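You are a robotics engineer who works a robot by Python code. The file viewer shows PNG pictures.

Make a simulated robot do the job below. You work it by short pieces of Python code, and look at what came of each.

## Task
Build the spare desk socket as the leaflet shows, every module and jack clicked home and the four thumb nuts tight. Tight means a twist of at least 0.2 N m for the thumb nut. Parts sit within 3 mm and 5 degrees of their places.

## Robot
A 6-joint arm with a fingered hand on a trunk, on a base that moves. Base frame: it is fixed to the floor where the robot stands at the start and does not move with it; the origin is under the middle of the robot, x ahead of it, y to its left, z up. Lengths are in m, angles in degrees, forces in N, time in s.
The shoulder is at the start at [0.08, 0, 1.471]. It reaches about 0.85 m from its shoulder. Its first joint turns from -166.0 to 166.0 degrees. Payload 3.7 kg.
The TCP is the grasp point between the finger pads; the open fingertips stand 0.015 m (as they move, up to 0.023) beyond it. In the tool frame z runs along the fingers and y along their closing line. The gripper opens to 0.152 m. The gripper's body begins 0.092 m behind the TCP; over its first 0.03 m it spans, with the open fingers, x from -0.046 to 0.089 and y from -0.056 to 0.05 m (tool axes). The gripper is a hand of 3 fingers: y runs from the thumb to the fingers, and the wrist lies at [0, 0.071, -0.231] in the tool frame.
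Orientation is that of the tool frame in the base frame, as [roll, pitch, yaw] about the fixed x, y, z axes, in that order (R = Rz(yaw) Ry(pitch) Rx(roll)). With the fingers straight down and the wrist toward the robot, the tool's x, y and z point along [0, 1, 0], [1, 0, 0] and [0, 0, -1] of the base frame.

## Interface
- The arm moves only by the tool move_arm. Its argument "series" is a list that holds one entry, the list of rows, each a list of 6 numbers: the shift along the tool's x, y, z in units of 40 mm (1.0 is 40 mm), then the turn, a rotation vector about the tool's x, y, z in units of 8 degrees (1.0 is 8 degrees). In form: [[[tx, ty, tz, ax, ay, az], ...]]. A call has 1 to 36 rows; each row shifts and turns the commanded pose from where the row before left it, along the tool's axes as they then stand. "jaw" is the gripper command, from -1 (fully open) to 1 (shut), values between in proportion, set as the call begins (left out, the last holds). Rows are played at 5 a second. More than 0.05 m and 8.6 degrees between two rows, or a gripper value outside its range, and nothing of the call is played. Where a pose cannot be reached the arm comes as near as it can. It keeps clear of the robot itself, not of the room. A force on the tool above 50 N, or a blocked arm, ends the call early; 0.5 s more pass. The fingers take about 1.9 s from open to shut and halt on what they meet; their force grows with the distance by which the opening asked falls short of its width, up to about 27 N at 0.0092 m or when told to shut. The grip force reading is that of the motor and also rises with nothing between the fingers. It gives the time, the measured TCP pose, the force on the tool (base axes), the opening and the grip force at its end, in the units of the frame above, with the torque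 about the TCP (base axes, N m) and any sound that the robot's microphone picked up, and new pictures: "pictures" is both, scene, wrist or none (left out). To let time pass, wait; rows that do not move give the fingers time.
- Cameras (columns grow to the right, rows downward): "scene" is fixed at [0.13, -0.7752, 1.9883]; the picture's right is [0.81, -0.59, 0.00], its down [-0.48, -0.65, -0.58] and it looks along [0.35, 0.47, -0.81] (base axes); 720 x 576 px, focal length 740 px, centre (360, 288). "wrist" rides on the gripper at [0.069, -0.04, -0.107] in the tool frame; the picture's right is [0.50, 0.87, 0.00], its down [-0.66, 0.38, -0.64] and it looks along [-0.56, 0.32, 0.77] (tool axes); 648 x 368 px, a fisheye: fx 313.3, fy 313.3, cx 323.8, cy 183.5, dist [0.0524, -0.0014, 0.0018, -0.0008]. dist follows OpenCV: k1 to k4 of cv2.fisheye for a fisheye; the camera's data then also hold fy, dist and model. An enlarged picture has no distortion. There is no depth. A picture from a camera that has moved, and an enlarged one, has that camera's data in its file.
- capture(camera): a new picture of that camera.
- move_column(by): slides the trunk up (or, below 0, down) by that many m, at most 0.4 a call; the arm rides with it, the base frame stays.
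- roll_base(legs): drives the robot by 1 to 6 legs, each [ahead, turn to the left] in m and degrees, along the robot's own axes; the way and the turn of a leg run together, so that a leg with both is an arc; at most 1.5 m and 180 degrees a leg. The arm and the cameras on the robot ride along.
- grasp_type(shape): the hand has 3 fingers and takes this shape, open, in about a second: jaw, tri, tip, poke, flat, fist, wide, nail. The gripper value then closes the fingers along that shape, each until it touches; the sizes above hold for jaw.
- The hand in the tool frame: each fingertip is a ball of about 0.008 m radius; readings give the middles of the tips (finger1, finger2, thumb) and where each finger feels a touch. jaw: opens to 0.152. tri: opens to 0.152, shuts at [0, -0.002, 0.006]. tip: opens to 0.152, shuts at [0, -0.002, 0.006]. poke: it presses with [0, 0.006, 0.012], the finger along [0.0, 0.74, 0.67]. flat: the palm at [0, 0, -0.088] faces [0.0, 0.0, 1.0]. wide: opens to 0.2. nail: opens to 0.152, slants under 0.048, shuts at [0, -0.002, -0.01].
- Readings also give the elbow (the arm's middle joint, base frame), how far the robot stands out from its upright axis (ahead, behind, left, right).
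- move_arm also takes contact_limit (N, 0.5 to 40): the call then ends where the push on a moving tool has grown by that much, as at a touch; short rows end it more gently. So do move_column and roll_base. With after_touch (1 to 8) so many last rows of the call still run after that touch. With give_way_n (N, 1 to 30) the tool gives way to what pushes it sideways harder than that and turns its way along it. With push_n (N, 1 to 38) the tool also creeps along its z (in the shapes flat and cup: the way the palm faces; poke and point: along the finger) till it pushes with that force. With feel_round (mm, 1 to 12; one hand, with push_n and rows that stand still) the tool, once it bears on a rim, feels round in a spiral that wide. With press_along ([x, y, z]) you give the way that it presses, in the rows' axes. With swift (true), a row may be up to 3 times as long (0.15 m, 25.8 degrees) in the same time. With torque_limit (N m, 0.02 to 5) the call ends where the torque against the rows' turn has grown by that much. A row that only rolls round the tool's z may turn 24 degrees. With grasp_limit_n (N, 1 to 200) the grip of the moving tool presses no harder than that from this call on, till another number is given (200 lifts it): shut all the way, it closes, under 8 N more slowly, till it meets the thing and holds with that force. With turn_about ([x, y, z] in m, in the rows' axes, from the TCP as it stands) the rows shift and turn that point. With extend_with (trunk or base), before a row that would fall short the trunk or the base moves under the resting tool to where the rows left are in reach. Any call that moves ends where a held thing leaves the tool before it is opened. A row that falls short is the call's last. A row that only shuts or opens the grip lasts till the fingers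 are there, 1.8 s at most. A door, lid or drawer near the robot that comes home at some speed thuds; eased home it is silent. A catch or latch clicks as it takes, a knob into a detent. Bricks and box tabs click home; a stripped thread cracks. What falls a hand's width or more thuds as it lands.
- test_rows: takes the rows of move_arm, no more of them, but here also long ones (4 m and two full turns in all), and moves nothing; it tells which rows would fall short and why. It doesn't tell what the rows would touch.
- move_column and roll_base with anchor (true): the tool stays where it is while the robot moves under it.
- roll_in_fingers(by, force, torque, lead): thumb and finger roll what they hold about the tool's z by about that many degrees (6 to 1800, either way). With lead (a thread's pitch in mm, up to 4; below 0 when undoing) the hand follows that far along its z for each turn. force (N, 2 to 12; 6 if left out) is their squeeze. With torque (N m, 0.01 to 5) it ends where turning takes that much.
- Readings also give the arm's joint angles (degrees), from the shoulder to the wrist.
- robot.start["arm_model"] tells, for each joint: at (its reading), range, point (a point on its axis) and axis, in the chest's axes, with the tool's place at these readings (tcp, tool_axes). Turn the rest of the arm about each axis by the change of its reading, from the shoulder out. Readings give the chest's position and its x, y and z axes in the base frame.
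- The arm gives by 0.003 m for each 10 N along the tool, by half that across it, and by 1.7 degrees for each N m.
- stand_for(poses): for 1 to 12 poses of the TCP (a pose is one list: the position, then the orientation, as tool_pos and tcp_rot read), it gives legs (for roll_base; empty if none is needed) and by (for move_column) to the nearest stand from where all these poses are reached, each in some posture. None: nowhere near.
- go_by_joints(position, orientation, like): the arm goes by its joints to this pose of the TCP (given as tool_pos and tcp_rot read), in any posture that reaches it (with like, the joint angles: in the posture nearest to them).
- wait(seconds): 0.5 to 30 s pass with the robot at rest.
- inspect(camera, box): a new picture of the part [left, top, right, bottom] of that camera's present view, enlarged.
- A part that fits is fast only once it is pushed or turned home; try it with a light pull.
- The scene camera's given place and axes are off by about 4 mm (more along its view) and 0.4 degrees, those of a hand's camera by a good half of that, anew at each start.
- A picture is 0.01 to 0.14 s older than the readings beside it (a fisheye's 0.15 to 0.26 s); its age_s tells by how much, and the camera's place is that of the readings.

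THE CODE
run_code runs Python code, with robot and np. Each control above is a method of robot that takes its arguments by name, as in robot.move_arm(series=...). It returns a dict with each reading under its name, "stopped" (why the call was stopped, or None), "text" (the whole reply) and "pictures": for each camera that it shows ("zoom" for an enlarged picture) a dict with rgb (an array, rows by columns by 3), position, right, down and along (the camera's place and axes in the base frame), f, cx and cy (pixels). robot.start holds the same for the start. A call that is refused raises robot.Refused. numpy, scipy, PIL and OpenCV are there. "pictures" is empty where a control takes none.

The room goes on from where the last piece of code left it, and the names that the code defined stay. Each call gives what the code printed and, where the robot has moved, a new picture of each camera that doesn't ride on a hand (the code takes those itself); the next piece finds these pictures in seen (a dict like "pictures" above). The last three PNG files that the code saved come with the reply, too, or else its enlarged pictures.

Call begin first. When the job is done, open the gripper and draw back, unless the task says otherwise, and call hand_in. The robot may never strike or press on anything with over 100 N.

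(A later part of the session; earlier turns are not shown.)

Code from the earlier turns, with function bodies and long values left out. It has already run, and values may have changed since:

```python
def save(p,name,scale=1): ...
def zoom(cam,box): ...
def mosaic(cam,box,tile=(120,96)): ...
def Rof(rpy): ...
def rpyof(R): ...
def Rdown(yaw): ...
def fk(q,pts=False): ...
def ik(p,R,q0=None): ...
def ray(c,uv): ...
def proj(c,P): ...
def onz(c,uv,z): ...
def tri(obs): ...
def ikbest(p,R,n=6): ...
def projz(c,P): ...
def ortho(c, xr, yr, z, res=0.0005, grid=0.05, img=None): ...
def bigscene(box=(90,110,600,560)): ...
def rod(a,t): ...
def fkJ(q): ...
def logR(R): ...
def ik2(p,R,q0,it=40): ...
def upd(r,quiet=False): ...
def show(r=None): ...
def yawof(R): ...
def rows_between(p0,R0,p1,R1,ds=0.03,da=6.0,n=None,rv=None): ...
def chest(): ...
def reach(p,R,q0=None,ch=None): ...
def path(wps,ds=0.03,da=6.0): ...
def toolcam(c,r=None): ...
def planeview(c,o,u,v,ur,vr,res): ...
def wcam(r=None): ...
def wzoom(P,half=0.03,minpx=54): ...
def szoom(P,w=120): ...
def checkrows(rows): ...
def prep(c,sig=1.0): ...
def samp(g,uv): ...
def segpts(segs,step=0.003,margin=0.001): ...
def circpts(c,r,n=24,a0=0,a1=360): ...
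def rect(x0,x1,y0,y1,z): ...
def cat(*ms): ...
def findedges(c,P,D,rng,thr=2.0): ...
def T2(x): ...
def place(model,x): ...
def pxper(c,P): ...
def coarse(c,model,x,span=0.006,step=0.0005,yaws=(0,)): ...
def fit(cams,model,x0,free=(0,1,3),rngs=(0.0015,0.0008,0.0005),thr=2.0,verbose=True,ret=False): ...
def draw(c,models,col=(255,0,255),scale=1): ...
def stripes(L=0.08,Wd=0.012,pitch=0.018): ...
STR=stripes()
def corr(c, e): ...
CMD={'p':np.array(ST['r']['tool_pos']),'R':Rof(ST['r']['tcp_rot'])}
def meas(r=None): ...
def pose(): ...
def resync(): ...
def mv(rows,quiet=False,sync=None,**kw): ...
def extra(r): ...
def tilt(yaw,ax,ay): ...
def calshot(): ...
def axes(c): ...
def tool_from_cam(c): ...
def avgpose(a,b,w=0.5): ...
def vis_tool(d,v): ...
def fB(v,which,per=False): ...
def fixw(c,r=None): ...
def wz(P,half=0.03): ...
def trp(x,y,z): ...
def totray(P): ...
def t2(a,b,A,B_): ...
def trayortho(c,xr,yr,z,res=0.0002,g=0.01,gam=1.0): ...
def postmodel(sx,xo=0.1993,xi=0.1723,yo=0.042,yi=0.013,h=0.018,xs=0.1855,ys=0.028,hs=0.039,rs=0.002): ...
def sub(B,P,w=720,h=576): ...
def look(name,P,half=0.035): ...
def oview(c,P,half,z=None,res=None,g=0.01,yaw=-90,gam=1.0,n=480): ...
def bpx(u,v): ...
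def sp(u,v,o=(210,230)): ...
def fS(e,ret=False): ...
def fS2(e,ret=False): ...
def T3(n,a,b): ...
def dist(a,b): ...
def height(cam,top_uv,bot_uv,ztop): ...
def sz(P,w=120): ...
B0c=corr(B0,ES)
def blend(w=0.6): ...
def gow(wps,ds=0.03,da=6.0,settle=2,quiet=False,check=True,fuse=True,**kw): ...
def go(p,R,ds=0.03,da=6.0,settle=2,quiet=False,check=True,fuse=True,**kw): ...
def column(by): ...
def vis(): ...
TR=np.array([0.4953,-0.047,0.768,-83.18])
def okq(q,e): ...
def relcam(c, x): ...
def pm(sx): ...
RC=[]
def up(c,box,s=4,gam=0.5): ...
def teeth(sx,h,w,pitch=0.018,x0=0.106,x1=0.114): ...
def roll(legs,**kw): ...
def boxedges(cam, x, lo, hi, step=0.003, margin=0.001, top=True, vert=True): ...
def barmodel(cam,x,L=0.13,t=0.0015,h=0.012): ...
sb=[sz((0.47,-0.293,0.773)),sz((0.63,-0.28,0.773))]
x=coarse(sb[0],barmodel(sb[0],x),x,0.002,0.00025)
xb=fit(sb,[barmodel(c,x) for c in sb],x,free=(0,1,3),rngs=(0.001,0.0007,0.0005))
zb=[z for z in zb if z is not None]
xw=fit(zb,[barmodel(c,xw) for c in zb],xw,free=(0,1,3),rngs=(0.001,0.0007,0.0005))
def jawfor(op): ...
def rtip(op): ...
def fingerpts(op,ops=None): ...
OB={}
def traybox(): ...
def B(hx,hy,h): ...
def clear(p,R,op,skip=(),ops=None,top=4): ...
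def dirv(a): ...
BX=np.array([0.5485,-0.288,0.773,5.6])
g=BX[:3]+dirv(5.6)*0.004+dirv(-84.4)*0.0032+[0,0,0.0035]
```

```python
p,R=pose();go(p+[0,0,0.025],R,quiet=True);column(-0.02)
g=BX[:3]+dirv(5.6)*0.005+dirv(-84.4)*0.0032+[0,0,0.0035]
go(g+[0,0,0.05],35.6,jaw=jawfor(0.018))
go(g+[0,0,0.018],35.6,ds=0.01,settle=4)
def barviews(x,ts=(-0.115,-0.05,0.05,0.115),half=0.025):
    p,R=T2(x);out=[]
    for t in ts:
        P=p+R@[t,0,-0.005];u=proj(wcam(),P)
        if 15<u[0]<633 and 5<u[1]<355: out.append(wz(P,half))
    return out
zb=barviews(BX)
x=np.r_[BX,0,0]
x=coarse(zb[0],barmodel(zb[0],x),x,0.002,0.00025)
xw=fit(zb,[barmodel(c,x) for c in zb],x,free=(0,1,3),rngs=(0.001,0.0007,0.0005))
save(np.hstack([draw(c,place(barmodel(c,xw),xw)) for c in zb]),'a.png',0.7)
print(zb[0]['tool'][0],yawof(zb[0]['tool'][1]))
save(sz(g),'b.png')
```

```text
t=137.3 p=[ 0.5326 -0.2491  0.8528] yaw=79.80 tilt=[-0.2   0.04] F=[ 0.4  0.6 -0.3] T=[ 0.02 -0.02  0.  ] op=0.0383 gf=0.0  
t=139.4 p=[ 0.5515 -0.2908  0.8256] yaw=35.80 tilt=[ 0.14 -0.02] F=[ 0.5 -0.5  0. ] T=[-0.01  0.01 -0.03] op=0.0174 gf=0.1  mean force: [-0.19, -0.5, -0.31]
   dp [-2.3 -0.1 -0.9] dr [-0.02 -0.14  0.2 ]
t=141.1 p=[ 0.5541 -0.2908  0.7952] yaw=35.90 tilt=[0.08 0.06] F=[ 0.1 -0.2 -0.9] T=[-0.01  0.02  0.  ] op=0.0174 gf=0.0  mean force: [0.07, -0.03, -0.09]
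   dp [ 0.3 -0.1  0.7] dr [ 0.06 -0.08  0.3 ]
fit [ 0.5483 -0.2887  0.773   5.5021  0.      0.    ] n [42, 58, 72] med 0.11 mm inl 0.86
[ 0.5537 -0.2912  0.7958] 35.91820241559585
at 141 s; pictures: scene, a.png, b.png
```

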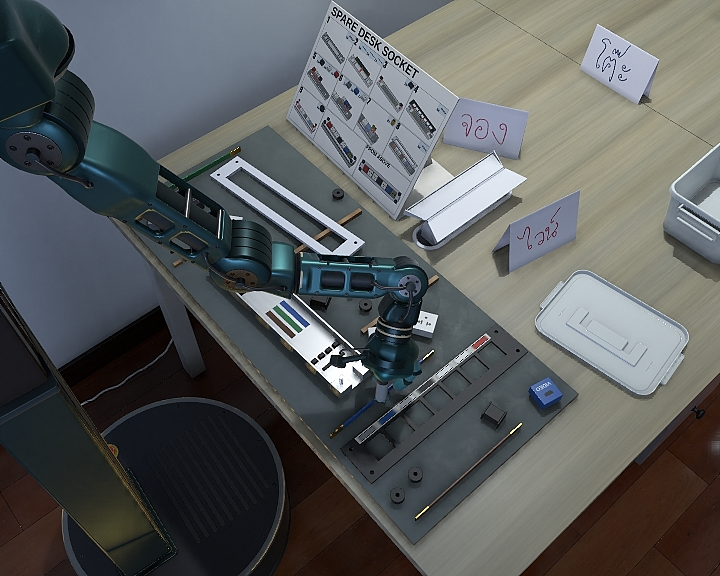

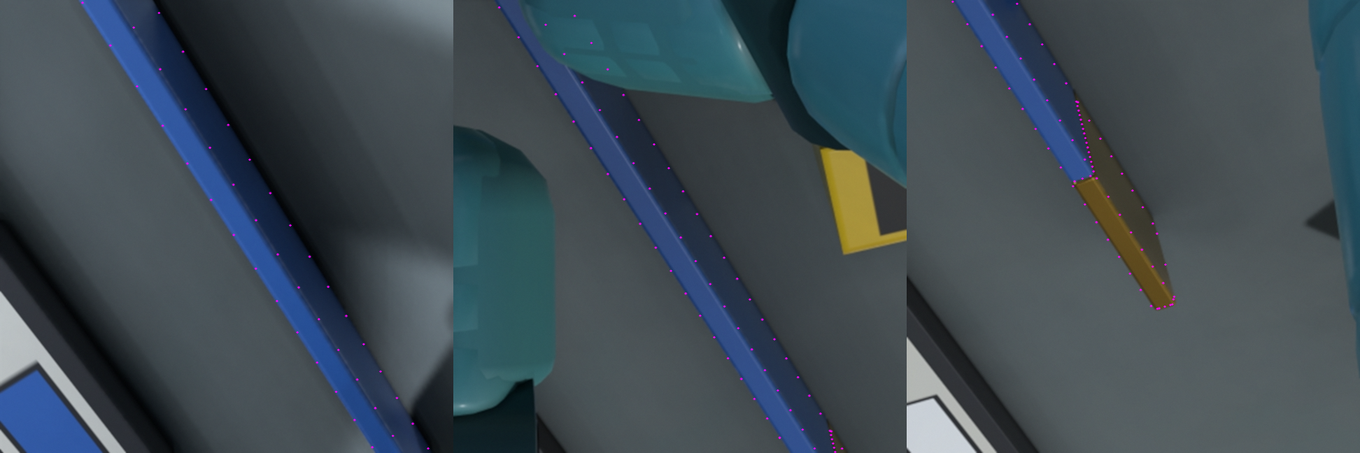

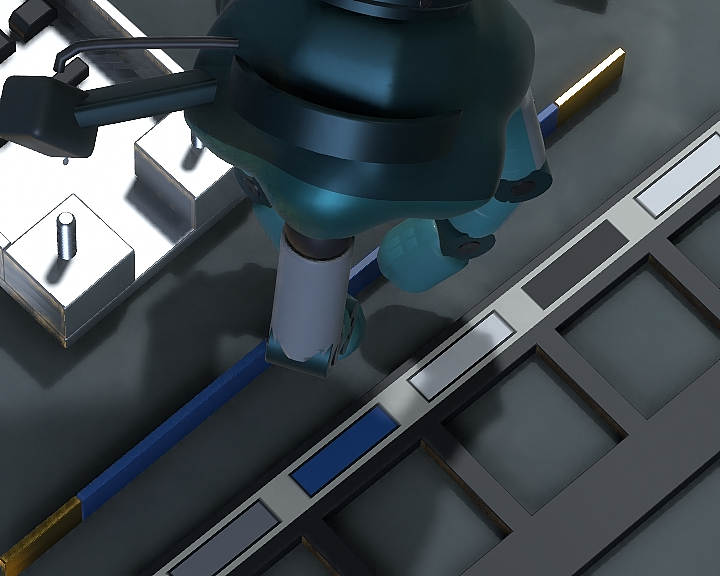

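```python
CMD['p'],CMD['R']=avgpose(pose(),zb[0]['tool'],0.6)
g=xw[:3]+dirv(5.5)*0.005+dirv(-84.5)*0.0032+[0,0,0.0035]
r=go(g,35.5,ds=0.004,settle=3,contact_limit=2.5)
def intool(x,tool):
    p,R=T2(x);return tool[1].T@(p-tool[0]),tool[1].T@R
def barrel(x,free=(0,1,3)):
    zb=barviews(x)
    x=np.r_[x,0,0][:6]
    xw=fit(zb,[barmodel(c,x) for c in zb],x,free=free,rngs=(0.0015,0.001,0.0007,0.0005))
    p,R=T2(xw);t=zb[0]['tool']
    print('TCP in bar frame (mm)',np.round(R.T@(t[0]-p)*1000,2),'yaw diff',yawof(t[1])-xw[3],'tcp',t[0])
    save(np.hstack([draw(c,place(barmodel(c,xw),xw)) for c in zb]),'a.png',0.7)
    return xw,zb
xw,zb=barrel(xw);xw2,zb=barrel(xw,(0,1,2,3))
```

```text
t=142.9 p=[ 0.5551 -0.2915  0.7756] yaw=35.30 tilt=[ 0.14 -0.02] F=[-0.9  0.6  1.1] T=[-0.06  0.    0.03] op=0.0175 gf=0.0  mean force: [-0.25, 0.03, 0.85] | touch: [-, [-0.0139, 0.0067, 0.0158], [0.0006, -0.0186, 0.0166]]
   dp [ 1.6 -0.1 -0.9] dr [-0.02 -0.14 -0.2 ]
fit [ 0.5483 -0.2886  0.773   5.4085  0.      0.    ] n [43, 75, 72] med 0.10 mm inl 0.84
TCP in bar frame (mm) [ 5.84 -3.85  2.91] yaw diff 29.937586073430147 tcp [ 0.5545 -0.2918  0.7759]
fit [ 0.5373 -0.2876  0.7793  5.5102  0.      0.    ] n [41, 73, 68] med 0.05 mm inl 0.99
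TCP in bar frame (mm) [16.66 -5.9  -3.36] yaw diff 29.835850367981184 tcp [ 0.5545 -0.2918  0.7759]
at 143 s; pictures: scene, a.png
```

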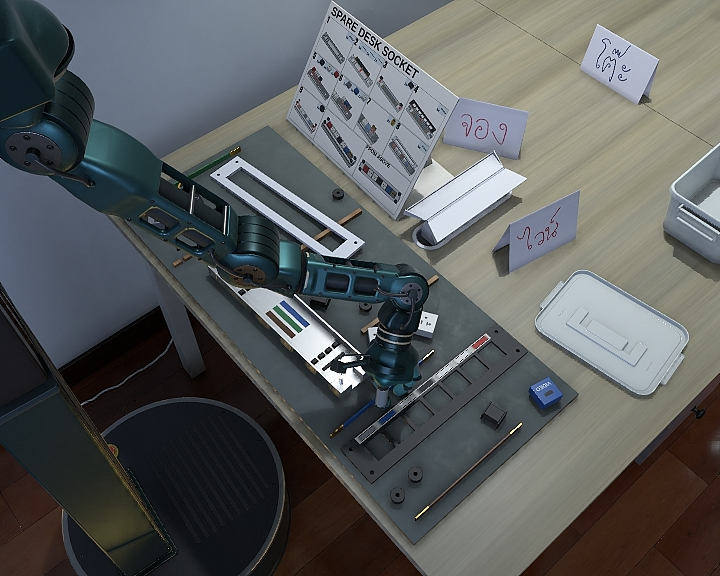

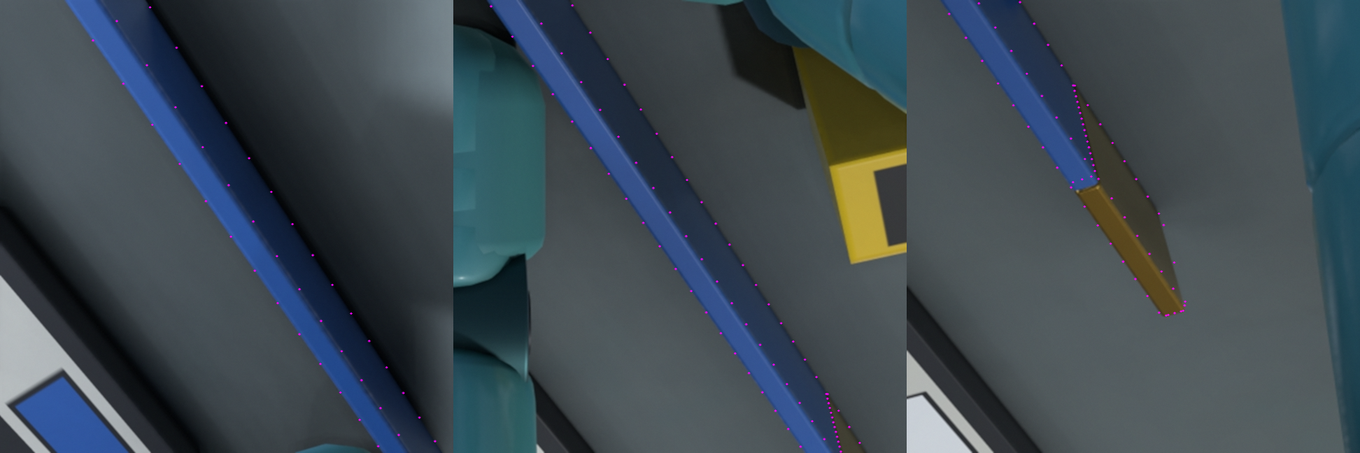

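```python
p,R=pose();r=go(p+[0,0.0003,0.0014],R,settle=3,fuse=False)
def still(n=4,**kw): return mv([[0]*6]*n,**kw)
for op in (0.014,0.010):
    r=still(4,jaw=jawfor(op),grasp_limit_n=7);print(r['fingertips'])
r=still(6,jaw=1,grasp_limit_n=7);print(r['fingertips'])
xw,zb=barrel(xw)
save(wz(g,0.025),'b.png')
```

```text
t=143.8 p=[ 0.5542 -0.2894  0.7767] yaw=35.30 tilt=[0.08 0.06] F=[-0.1 -0.7  1.1] T=[-0.02  0.01  0.  ] op=0.0175 gf=0.0  mean force: [0.11, 0.13, -0.02]
   dp [-0.3  1.7 -0.7] dr [ 0.07  0.   -0.08]
t=145.2 p=[ 0.5532 -0.2888  0.7777] yaw=35.30 tilt=[0.08 0.06] F=[ 0.  -1.   0.4] T=[ 0.02 -0.03  0.  ] op=0.0137 gf=2.3  mean force: [-0.11, 0.16, 0.13] | touch: [[0.0042, 0.0041, 0.0034], [-0.0019, 0.0083, 0.0039], [0.0078, -0.0076, 0.0038]]
   dp [-1.3  2.3  0.3] dr [ 0.07  0.   -0.08]
[[0.0101, 0.0059, 0.0041], [-0.0091, 0.0047, 0.0037], [0.0002, -0.0104, 0.0042]]
t=146.2 p=[ 0.5534 -0.289   0.7776] yaw=35.30 tilt=[0.08 0.06] F=[0.2 1.1 0.1] T=[-0.01 -0.01 -0.01] op=0.0132 gf=7.1  mean force: [0.36, 0.26, -0.01] | touch: [[0.0042, 0.003, 0.0047], [-0.0021, 0.0063, 0.0044], [0.005, -0.0065, 0.0043]]
   dp [-1.1  2.1  0.2] dr [ 0.07  0.   -0.08]
[[0.0101, 0.0059, 0.0041], [-0.0065, 0.0044, 0.0026], [0.0004, -0.0097, 0.0039]]
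t=147.6 p=[ 0.5534 -0.2889  0.7776] yaw=35.30 tilt=[0.08 0.06] F=[0.3 0.1 0.6] T=[-0.02  0.04  0.  ] op=0.0132 gf=7.1  mean force: [0.01, -0.18, 0.17] | touch: [[0.0043, 0.0025, 0.0042], [-0.0023, 0.0059, 0.0035], [0.0055, -0.0053, 0.0048]]
   dp [-1.1  2.2  0.2] dr [ 0.07  0.   -0.08]
[[0.0101, 0.0059, 0.0041], [-0.0065, 0.0044, 0.0026], [0.0004, -0.0097, 0.0039]]
fit [ 0.5457 -0.2887  0.773   6.5683  0.      0.    ] n [41, 76, 61] med 0.07 mm inl 0.94
TCP in bar frame (mm) [ 7.47 -2.84  4.64] yaw diff 28.766878354412007 tcp [ 0.5534 -0.2906  0.7776]
at 148 s; pictures: scene, a.png, b.png
```

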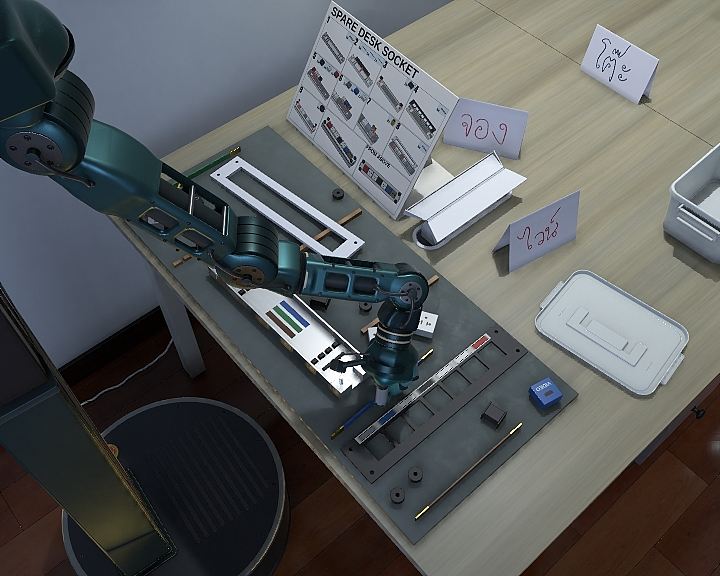

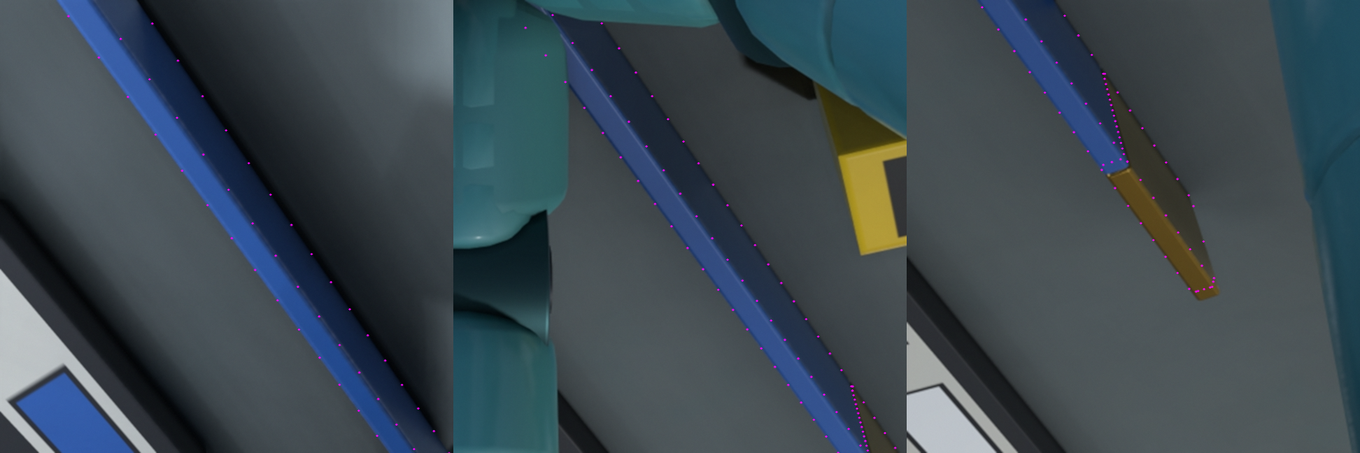

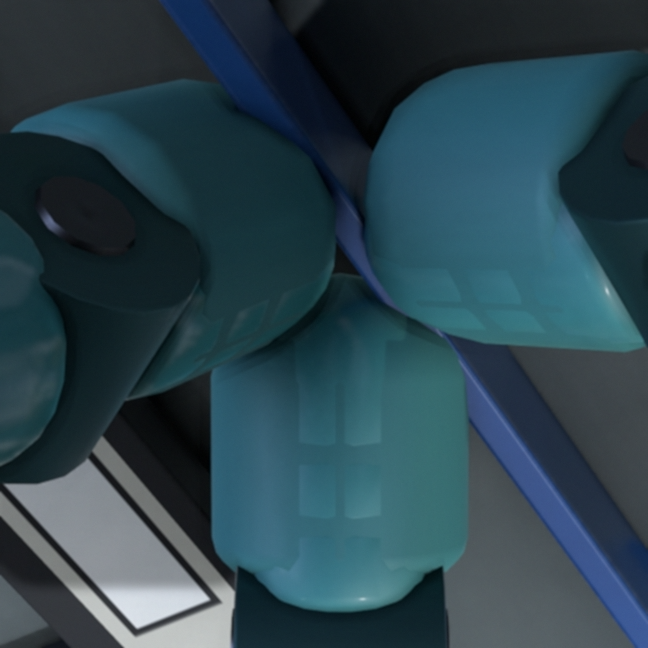

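```python
sb2=[sz((0.45,-0.296,0.773)),sz((0.65,-0.279,0.773))]
save(np.vstack([np.hstack([oview(c,P,0.02,yaw=5.6,g=0.005,n=400) for c,P in zip(s_,[(0.433,-0.2993,0.773),(0.662,-0.2768,0.773)])]) for s_ in (sb,sb2)]),'a.png')
```

```text
at 148 s; pictures: a.png
```

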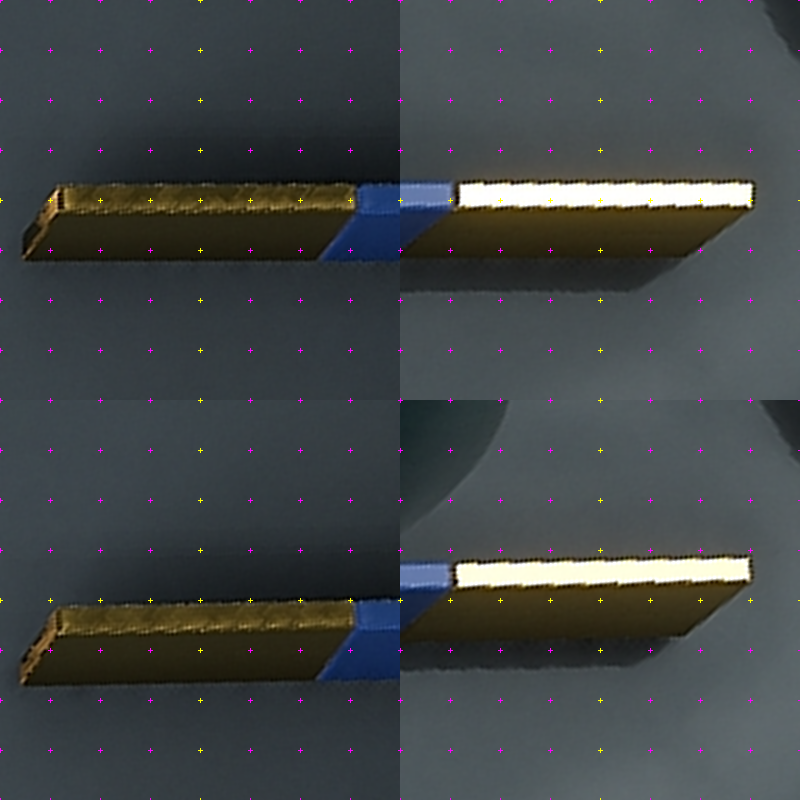

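```python
r=still(6,jaw=jawfor(0.017));print(r['fingertips'])
blend()
r=still(8,push_n=2);print(r['fingertips'])
```

```text
t=149.0 p=[ 0.5533 -0.2889  0.7776] yaw=35.30 tilt=[0.08 0.06] F=[-0.3 -0.6 -0.2] T=[-0.03  0.02 -0.04] op=0.0165 gf=0.2  mean force: [0.08, -0.02, -0.17]
   dp [-1.2  2.2  0.2] dr [ 0.07  0.   -0.08]
[[0.0138, 0.0076, 0.0061], [-0.0132, 0.0079, 0.0061], [0.0001, -0.0173, 0.0068]]
t=150.9 p=[ 0.5537 -0.291   0.7769] yaw=35.30 tilt=[ 0.06 -0.08] F=[-1.   0.1  2.4] T=[-0.05  0.05 -0.02] op=0.0172 gf=0.0  mean force: [-0.57, -0.07, 1.64] | touch: [-, -, [-0.0006, -0.018, 0.0162]]
   (resync) dp [-0.1 -1.2 -0.6]
[[0.0138, 0.0076, 0.0061], [-0.0132, 0.0079, 0.0061], [-0.0004, -0.0155, 0.0057]]
at 151 s; pictures: scene
```

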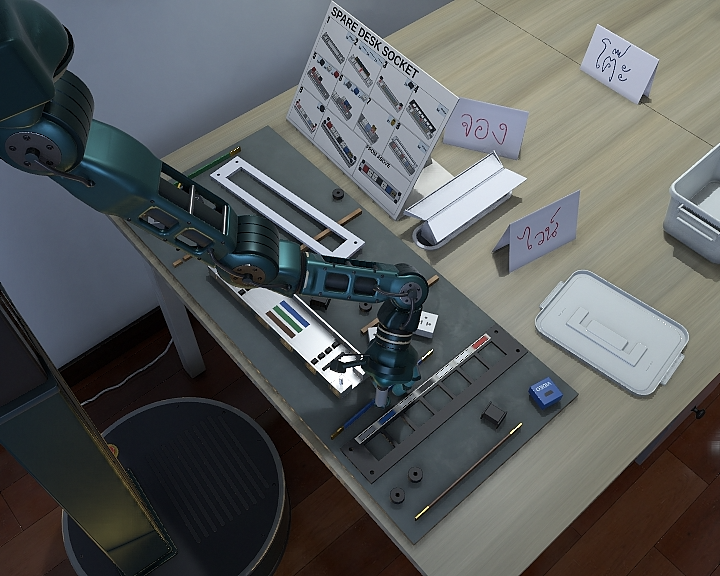

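```python
r=still(8,push_n=4);print(r['fingertips'])
r=still(8,jaw=1,grasp_limit_n=7,push_n=4);print(r['fingertips'])
r=still(6,push_n=3);print(r['fingertips'])
save(wz(g,0.025),'b.png')
```

```text
t=153.0 p=[ 0.5535 -0.291   0.7772] yaw=35.30 tilt=[ 0.06 -0.08] F=[-0.9  0.4  7.1] T=[ 0.01  0.13 -0.02] op=0.0168 gf=0.1  mean force: [-0.64, 0.28, 4.14] | touch: [[0.014, 0.0078, 0.0161], -, [0.0002, -0.0183, 0.0161]]
   (resync) dp [-0.2  0.   0.3]
[[0.0146, 0.0094, 0.0062], [-0.0132, 0.0079, 0.0061], [-0.0001, -0.0171, 0.0062]]
t=154.8 p=[ 0.5534 -0.2898  0.7753] yaw=35.30 tilt=[-0.14  0.02] F=[-2.   1.1  3.1] T=[0.04 0.01 0.02] op=0.0024 gf=6.5  mean force: [-1.16, 0.3, 3.98] | touch: [[0.0055, 0.0042, 0.0096], [-0.0024, 0.0036, 0.0047], [0.0021, -0.0041, 0.0057]]
   (resync) dp [-0.1  1.2 -1.9]
[[0.0102, 0.0063, 0.0051], [-0.007, 0.0034, 0.005], [-0.0002, -0.0083, 0.0063]]
t=156.2 p=[ 0.5541 -0.2898  0.7753] yaw=35.30 tilt=[-0.14  0.02] F=[-1.   0.3  3.7] T=[ 0.03 -0.01 -0.01] op=0.0024 gf=6.4  mean force: [-1.35, 1.19, 3.19] | touch: [[0.0051, 0.0049, 0.0093], [-0.0011, 0.0039, 0.0049], [0.0031, -0.003, 0.0064]]
   (resync) dp [0.7 0.  0. ]
[[0.0102, 0.0063, 0.0051], [-0.007, 0.0034, 0.005], [-0.0002, -0.0083, 0.0063]]
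at 156 s; pictures: scene, b.png
```

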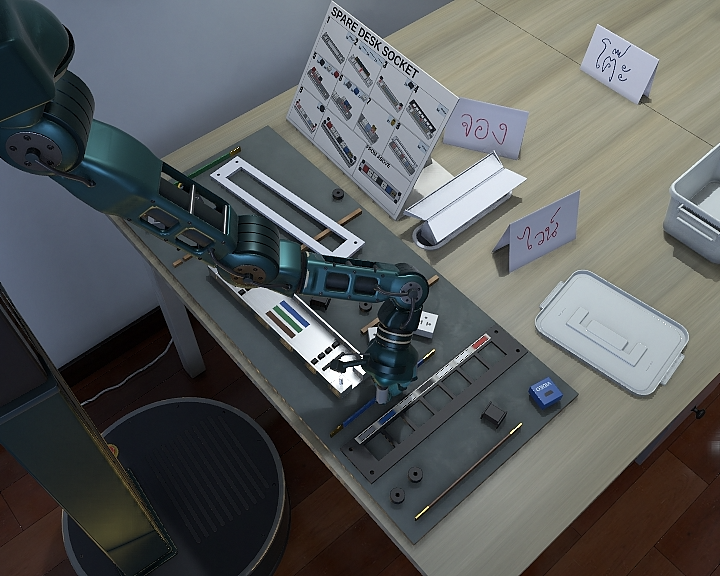

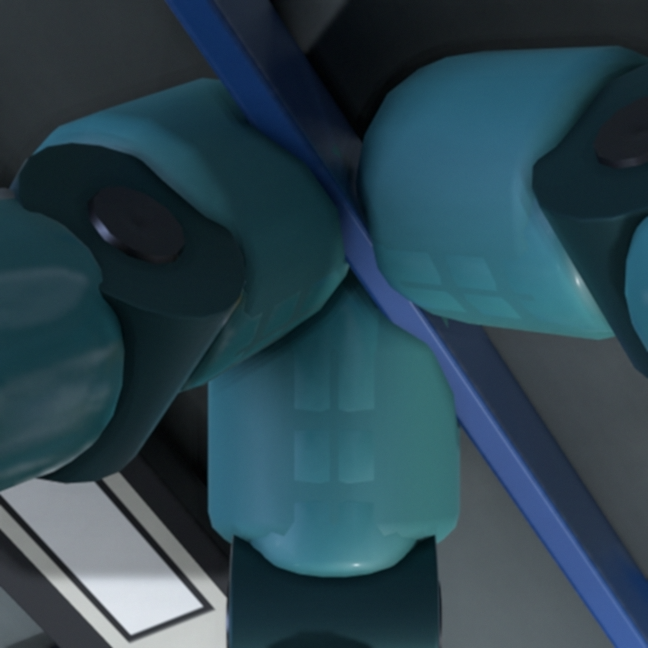

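```python
p,R=pose();r=go(p+[0,0,0.006],R,ds=0.0015,settle=4);print(r['fingertips'])
sb2=[sz((0.45,-0.296,0.773)),sz((0.65,-0.279,0.773))]
save(np.vstack([np.hstack([oview(c,P,0.02,yaw=5.6,g=0.005,n=400) for c,P in zip(s_,[(0.433,-0.2993,0.773),(0.662,-0.2768,0.773)])]) for s_ in (sb,sb2)]),'a.png')
```

```text
t=157.9 p=[ 0.5541 -0.2908  0.7807] yaw=35.30 tilt=[-0.08 -0.06] F=[-0.6  0.3 -1.1] T=[-0.03 -0.02  0.01] op=0.0021 gf=6.6  mean force: [-0.43, -0.06, -0.24] | touch: [[0.0041, 0.0031, 0.0067], [-0.002, 0.0032, 0.0064], [0.0025, -0.0041, 0.0061]]
   dp [ 0.  -1.  -0.6] dr [-0.08 -0.06 -0.  ]
[[0.0102, 0.0063, 0.0051], [-0.007, 0.0034, 0.005], [-0.0002, -0.0083, 0.0063]]
at 158 s; pictures: scene, a.png
```

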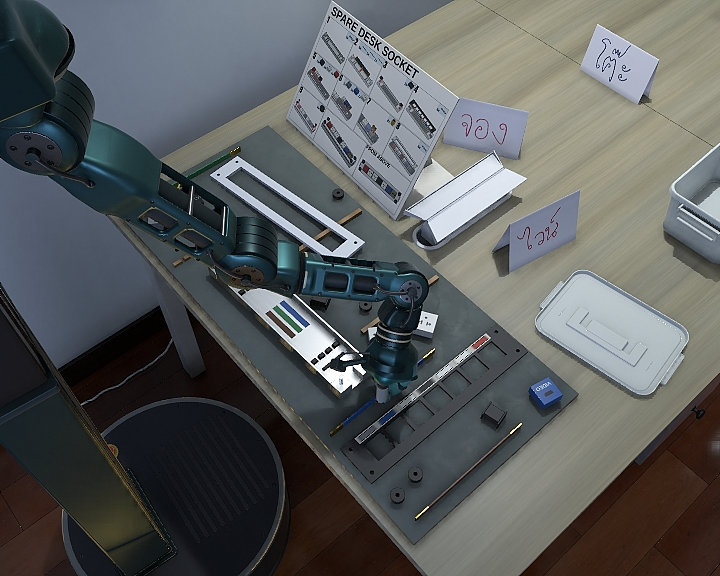

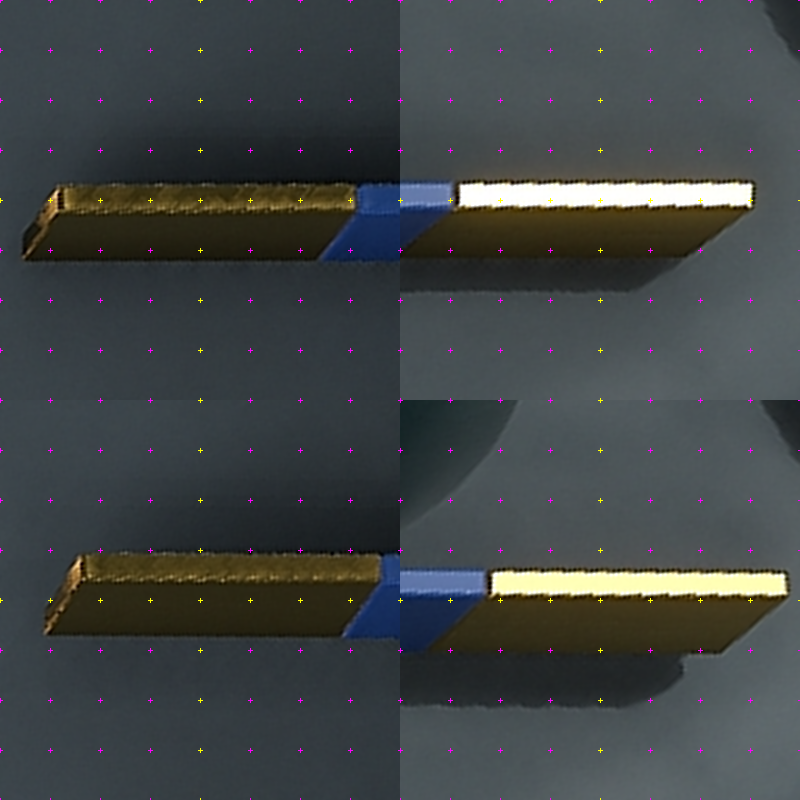

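```python
p,R=pose();r=go(p+[0,0,0.055],R,ds=0.008,settle=1)
tgt=trp(0,0.018,0.06)+dirv(6.8)*0.0025
r=gow([((0.53,-0.17,0.838),80),(tgt+[0,0,0.008],126.8)],ds=0.015,da=4)
print(r['fingertips'])
r=go(tgt+[0,0,-0.018],126.8,ds=0.005,settle=4,contact_limit=3)
save(robot.capture(camera='wrist')['pictures']['wrist'],'a.png',2)
save(np.hstack([sz(trp(-0.11,0,0.01)),sz(trp(0.11,0,0.01))]) if False else np.hstack([sz(trp(-0.11,0,0.01))['rgb'],sz(trp(0.11,0,0.01))['rgb']]),'b.png')
save(np.hstack([oview(c,(sx*0.15,0,h),0.05,yaw=0,g=0.01,gam=0.7,n=600) for c,sx,h in ((RC[1],-1,0.018),(RC[1],-1,0.005),(RC[3],1,0.005))]),'c.png')
```

```text
t=159.7 p=[ 0.5557 -0.2904  0.8358] yaw=35.40 tilt=[-0.02 -0.14] F=[ 0.2 -0.4 -0.4] T=[ 0.    0.   -0.02] op=0.0021 gf=6.6  touch: [[0.0044, 0.0035, 0.0058], [-0.0024, 0.0027, 0.0059], [0.002, -0.0027, 0.0068]]
   dp [ 1.6 -0.6 -0.5] dr [-0.16 -0.12  0.1 ]
t=165.0 p=[ 0.5145 -0.0441  0.8366] yaw=126.90 tilt=[-0.06  0.08] F=[0.  0.8 0.1] T=[-0.03  0.02  0.03] op=0.0021 gf=6.4  mean force: [-0.12, 0.14, -0.68] | touch: [[0.0052, 0.0034, 0.0067], [-0.0024, 0.0032, 0.0063], [0.0019, -0.003, 0.0055]]
   dp [-1.2  0.5  0.6] dr [0.08 0.06 0.1 ]
[[0.0102, 0.0063, 0.0051], [-0.007, 0.0034, 0.005], [-0.0002, -0.0083, 0.0063]]
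t=167.2 p=[ 0.5166 -0.0444  0.8099] yaw=126.70 tilt=[-0.06  0.08] F=[ 0.1 -0.3 -0.5] T=[ 0.    0.   -0.02] op=0.0021 gf=7.0  mean force: [0.25, 0.05, -0.61] | touch: [[0.0053, 0.0036, 0.0052], [-0.0019, 0.0027, 0.0049], [0.0023, -0.0029, 0.0061]]
   dp [ 0.9  0.2 -0.1] dr [ 0.08  0.06 -0.1 ]
at 167 s; pictures: scene, a.png, b.png, c.png
```

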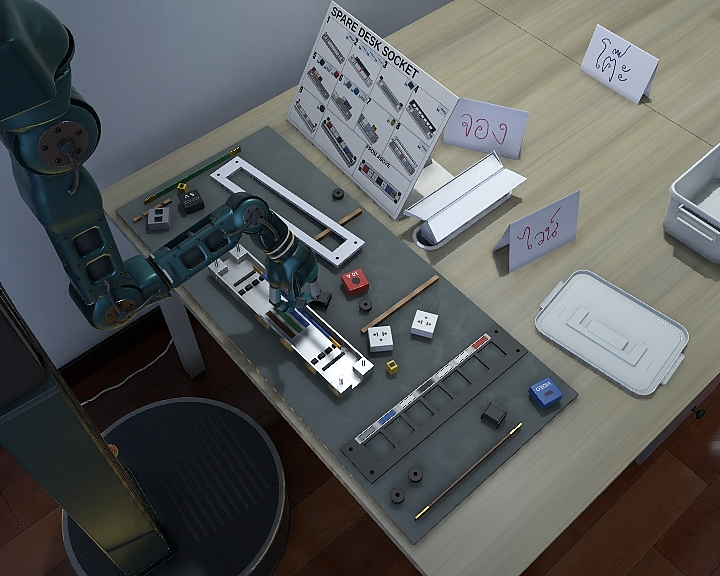

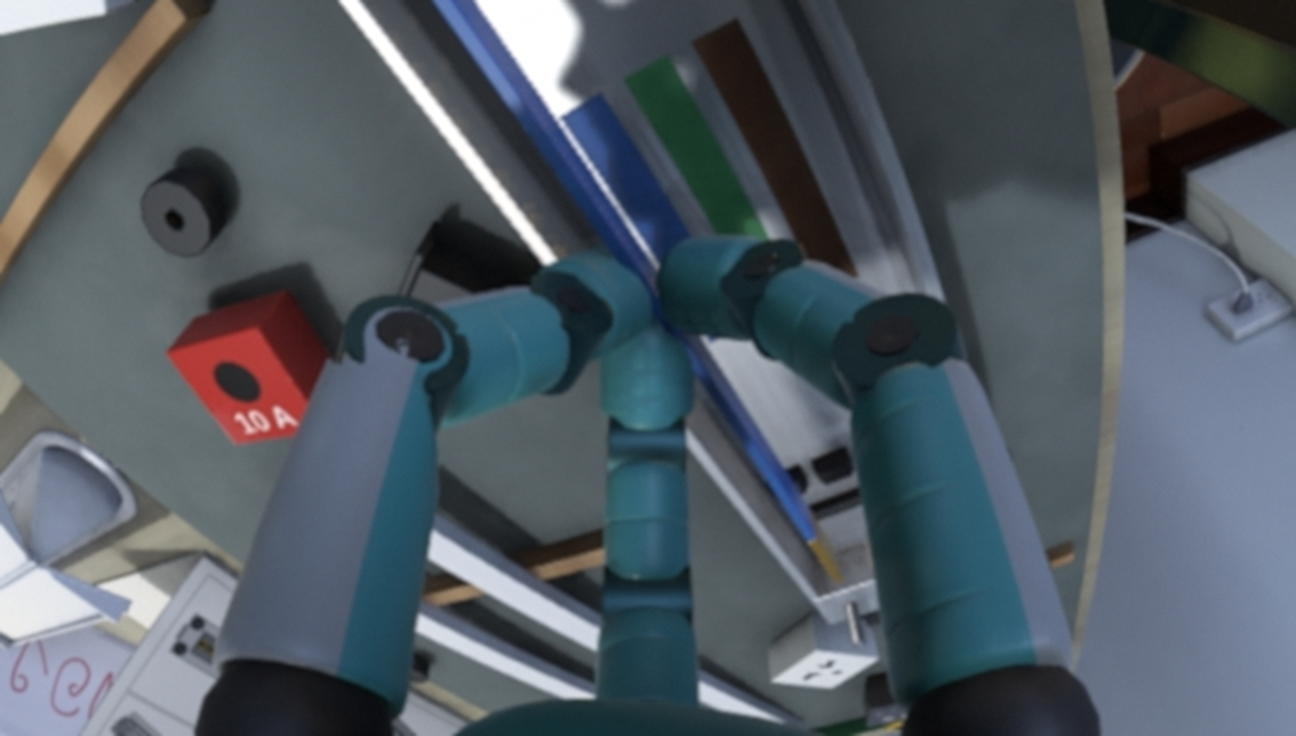

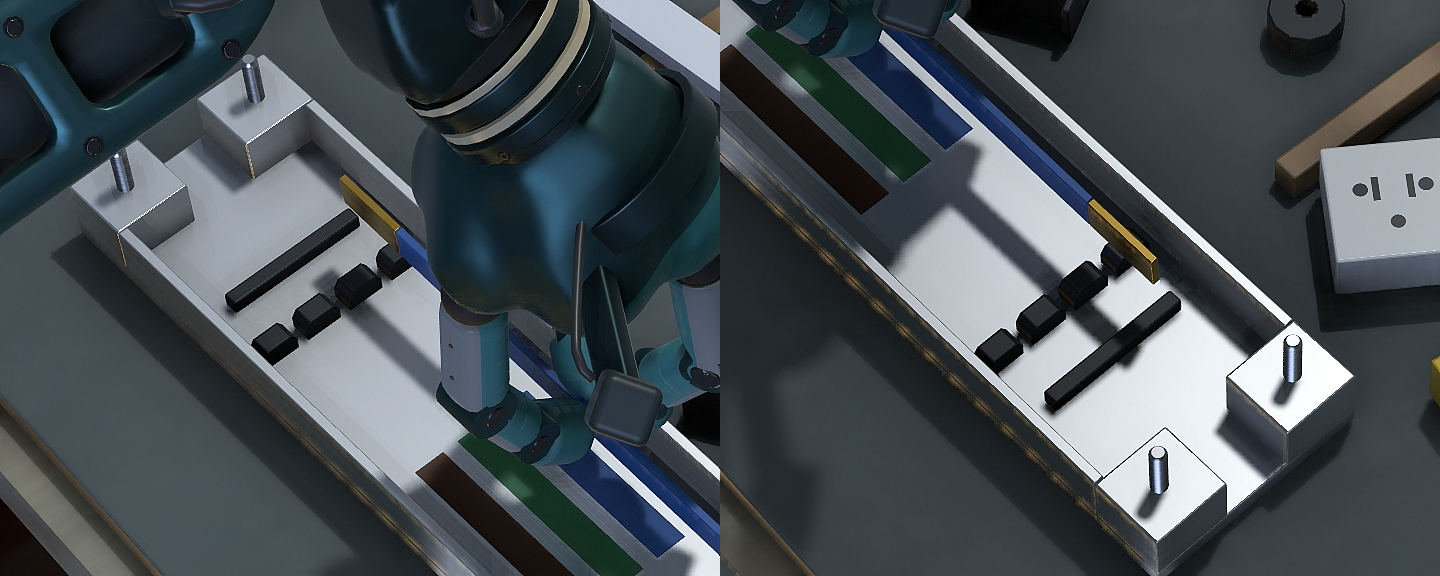

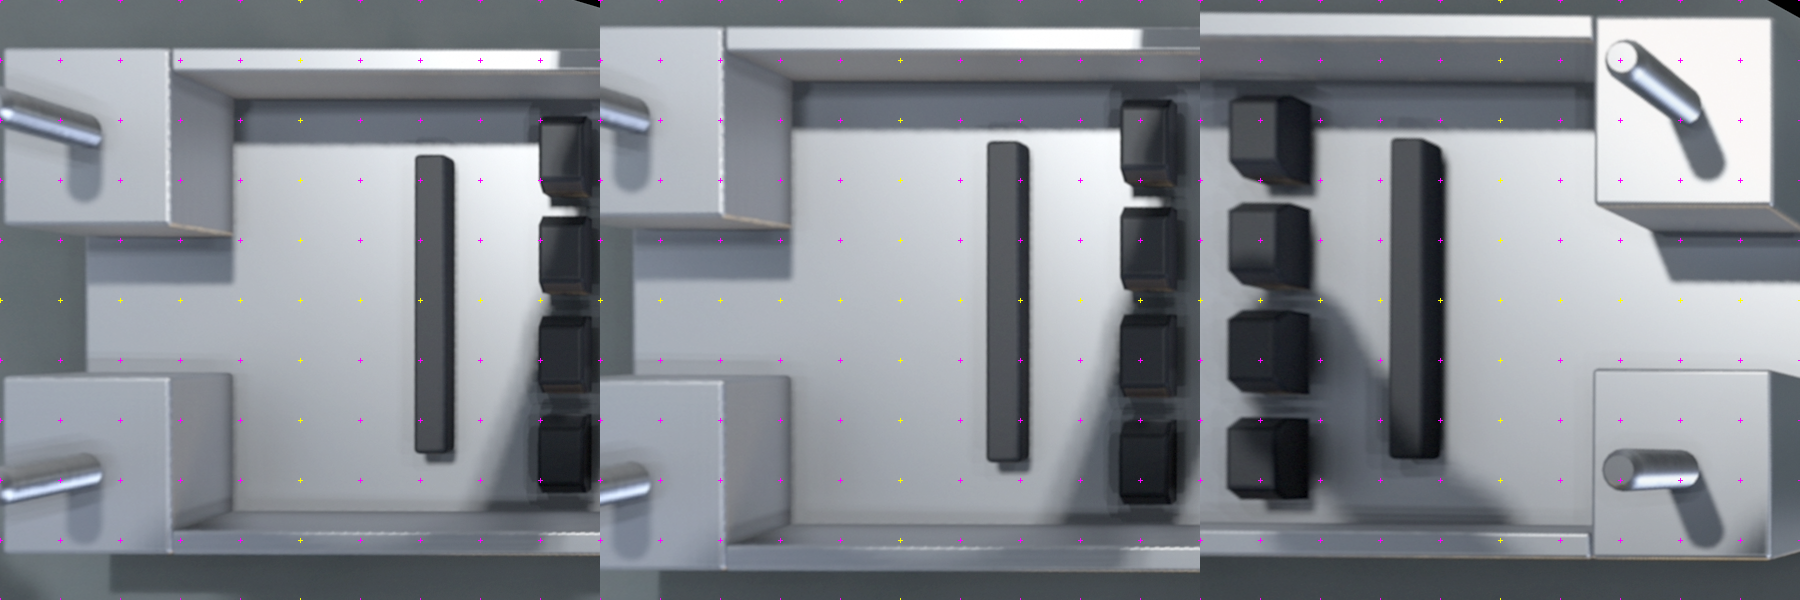

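```python
def stopsmodel(cam,x,xi=0.131,xo=0.136,h=0.0055,hy=0.0267):
    return cat(*[boxedges(cam,x,(min(s*xi,s*xo),-hy,0),(max(s*xi,s*xo),hy,h),step=0.002,vert=False) for s in (-1,1)])
def walls(): return segpts([((-.17,y,.018),(.17,y,.018)) for y in (-.042,-.0385,.0385,.042)],step=0.008)
def traymodel(cam,x,stripe=True):
    return cat(pm(-1),pm(1),stopsmodel(cam,x),walls(),*([STR] if stripe else []))
S2=[sz(trp(-0.12,0,0.01)),sz(trp(0.12,0,0.01))]
x=np.r_[TR,0,0]
XT=fit(S2,[traymodel(c,x) for c in S2],x,free=(0,1,3),rngs=(0.001,0.0007,0.0005))
for c in S2: fit([c],traymodel(c,XT),XT,free=(0,1,3),rngs=(0.0007,0.0005))
for c in RC: 
    fit([c],lambda x,c=c:stopsmodel(c,np.zeros(6),*x[6:10]),[0,0,0,0,0,0,0.131,0.136,0.0055,0.0267],free=(6,7,8,9),rngs=(0.0007,0.0005))
pt,Rt=pose()
bx=np.r_[pt+dirv(6.8)*-0.0025+dirv(96.8)*-0.005+[0,0,-0.0025],96.8,0,0]
bx=coarse(S2[1],barmodel(S2[1],bx),bx,0.003,0.0003,yaws=(-0.5,0,0.5))
WV=barviews(bx,ts=(-0.04,0.06,0.115))
bx=fit(S2,[barmodel(c,bx) for c in S2],bx,free=(0,1,3),rngs=(0.0015,0.001,0.0007,0.0005))
save(np.hstack([draw(c,[place(barmodel(c,bx),bx),place(traymodel(c,XT),XT)]) for c in S2]),'a.png')
save(np.hstack([draw(c,[place(barmodel(c,bx),bx),place(traymodel(c,XT),XT)]) for c in WV]),'b.png')
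```

```text
fit [  0.4946  -0.0478   0.768  -83.1095   0.       0.    ] n [371, 373] med 0.11 mm inl 0.68
fit [  0.4945  -0.0477   0.768  -83.1863   0.       0.    ] n [379] med 0.14 mm inl 0.72
fit [  0.4945  -0.0478   0.768  -82.8939   0.       0.    ] n [386] med 0.09 mm inl 0.72
Traceback (most recent call last):
  File "code42", line 12, in <module>
    fit([c],lambda x,c=c:stopsmodel(c,np.zeros(6),*x[6:10]),[0,0,0,0,0,0,0.131,0.136,0.0055,0.0267],free=(6,7,8,9),rngs=(0.0007,0.0005))
    ~~~^^^^^^^^^^^^^^^^^^^^^^^^^^^^^^^^^^^^^^^^^^^^^^^^^^^^^^^^^^^^^^^^^^^^^^^^^^^^^^^^^^^^^^^^^^^^^^^^^^^^^^^^^^^^^^^^^^^^^^^^^^^^^^^^^
  File "code13", line 74, in fit
    s=least_squares(f,np.zeros(len(free)),loss='cauchy',f_scale=max(0.1,rg*250),diff_step=None)
  File "code13", line 73, in f
    return np.concatenate([(((proj(c,pl(m,xx)[0])-e)*n).sum(1)/k*1000)[ok] for c,m,(ok,e,n,k) in zip(cams,mods,obs)]+[v*0.01])
                              ~~~~~~~~~~~~~~~~~~~^~
ValueError: operands could not be broadcast together with shapes (162,2) (168,2)
at 167 s; pictures: 274_zoom.png, 275_zoom.png
```

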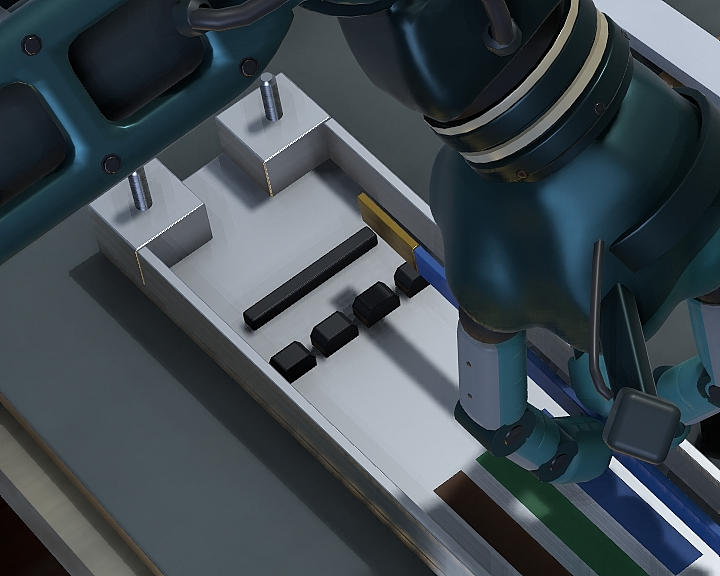

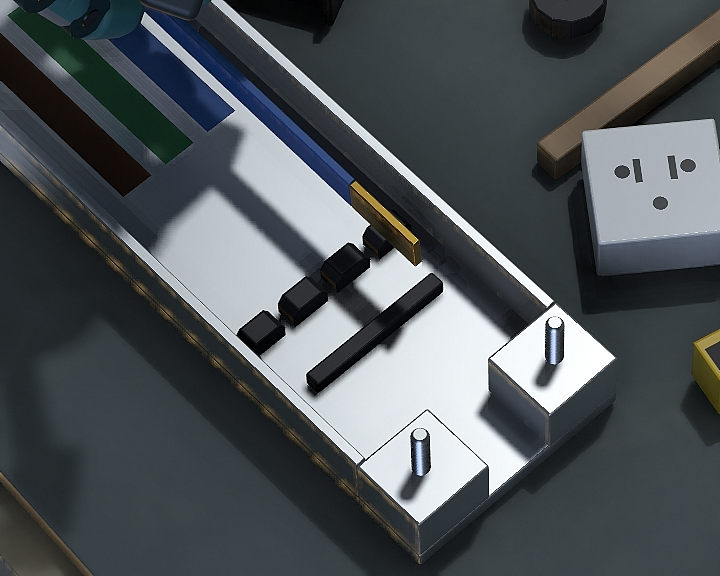

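```python
SEGN={'mode':None,'l':[],'i':0}
def segpts(segs,step=0.003,margin=0.001):
    P=[];D=[]
    for a,b in segs:
        a=np.array(a,float);b=np.array(b,float);L=np.linalg.norm(b-a);d=(b-a)/L
        m=min(margin,L/4);n=max(2,int((L-2*m)/step)+1)
        if SEGN['mode']=='rec': SEGN['l'].append(n)
        elif SEGN['mode']=='play': n=SEGN['l'][SEGN['i']];SEGN['i']+=1
        P.append(a+d*np.linspace(m,L-m,n)[:,None]);D.append(np.tile(d,(n,1)))
    return np.vstack(P),np.vstack(D)
def fixed(fn,x0):
    SEGN.update(mode='rec',l=[]);fn(np.array(x0,float));l=list(SEGN['l']);SEGN['mode']=None
    def g(x):
        SEGN.update(mode='play',l=l,i=0)
        try: return fn(x)
        finally: SEGN['mode']=None
    return g
x0=[0,0,0,0,0,0,0.131,0.136,0.0055,0.0267]
fit(RC,[fixed(lambda x,c=c:stopsmodel(c,np.zeros(6),*x[6:10]),x0) for c in RC],x0,free=(6,7,8,9),rngs=(0.0007,0.0005))
pt,Rt=pose()
bx=np.r_[pt+dirv(6.8)*-0.0025+dirv(96.8)*-0.005+[0,0,-0.0025],96.8,0,0]
bx=coarse(S2[1],barmodel(S2[1],bx),bx,0.003,0.0003,yaws=(-0.5,0,0.5))
WV=barviews(bx,ts=(-0.04,0.06,0.115))
bx=fit(S2,[barmodel(c,bx) for c in S2],bx,free=(0,1,3),rngs=(0.0015,0.001,0.0007,0.0005))
save(np.hstack([draw(c,[place(barmodel(c,bx),bx),place(traymodel(c,XT),XT)]) for c in S2]),'a.png')
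save(np.hstack([draw(c,[place(barmodel(c,bx),bx),place(traymodel(c,XT),XT)]) for c in WV]),'b.png')
```

```text
Traceback (most recent call last):
  File "code43", line 20, in <module>
    fit(RC,[fixed(lambda x,c=c:stopsmodel(c,np.zeros(6),*x[6:10]),x0) for c in RC],x0,free=(6,7,8,9),rngs=(0.0007,0.0005))
    ~~~^^^^^^^^^^^^^^^^^^^^^^^^^^^^^^^^^^^^^^^^^^^^^^^^^^^^^^^^^^^^^^^^^^^^^^^^^^^^^^^^^^^^^^^^^^^^^^^^^^^^^^^^^^^^^^^^^^^
  File "code13", line 74, in fit
    s=least_squares(f,np.zeros(len(free)),loss='cauchy',f_scale=max(0.1,rg*250),diff_step=None)
  File "code13", line 73, in f
    return np.concatenate([(((proj(c,pl(m,xx)[0])-e)*n).sum(1)/k*1000)[ok] for c,m,(ok,e,n,k) in zip(cams,mods,obs)]+[v*0.01])
                              ~~~~~~~~~~~~~~~~~~~^~
ValueError: operands could not be broadcast together with shapes (116,2) (168,2)
at 167 s; pictures: none, as the robot has not moved
```

```python
def stoptop(xi=0.131,xo=0.136,h=0.0055,hy=0.0267): return segpts(rect(xi,xo,-hy,hy,h)+rect(-xi,-xo,-hy,hy,h),step=0.002)
fit(RC,fixed(lambda x:stoptop(*x[6:10]),x0),x0,free=(6,7,8,9),rngs=(0.0007,0.0005))
pt,Rt=pose()
bx=np.r_[pt+dirv(6.8)*-0.0025+dirv(96.8)*-0.005+[0,0,-0.0025],96.8,0,0]
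bx=coarse(S2[1],barmodel(S2[1],bx),bx,0.003,0.0003,yaws=(-0.5,0,0.5))
WV=barviews(bx,ts=(-0.04,0.06,0.115))
bx=fit(S2,[barmodel(c,bx) for c in S2],bx,free=(0,1,3),rngs=(0.0015,0.001,0.0007,0.0005))
save(np.hstack([draw(c,[place(barmodel(c,bx),bx),place(traymodel(c,XT),XT)]) for c in S2]),'a.png')
save(np.hstack([draw(c,[place(barmodel(c,bx),bx),place(traymodel(c,XT),XT)]) for c in WV]),'b.png')
```

```text
fit [0.     0.     0.     0.     0.     0.     0.1307 0.1357 0.0039 0.027 ] n [56, 56, 54, 38] med 0.08 mm inl 0.87
fit [ 0.5136 -0.0507  0.8074 96.394   0.      0.    ] n [135, 121] med 0.19 mm inl 0.76
at 167 s; pictures: a.png, b.png
```

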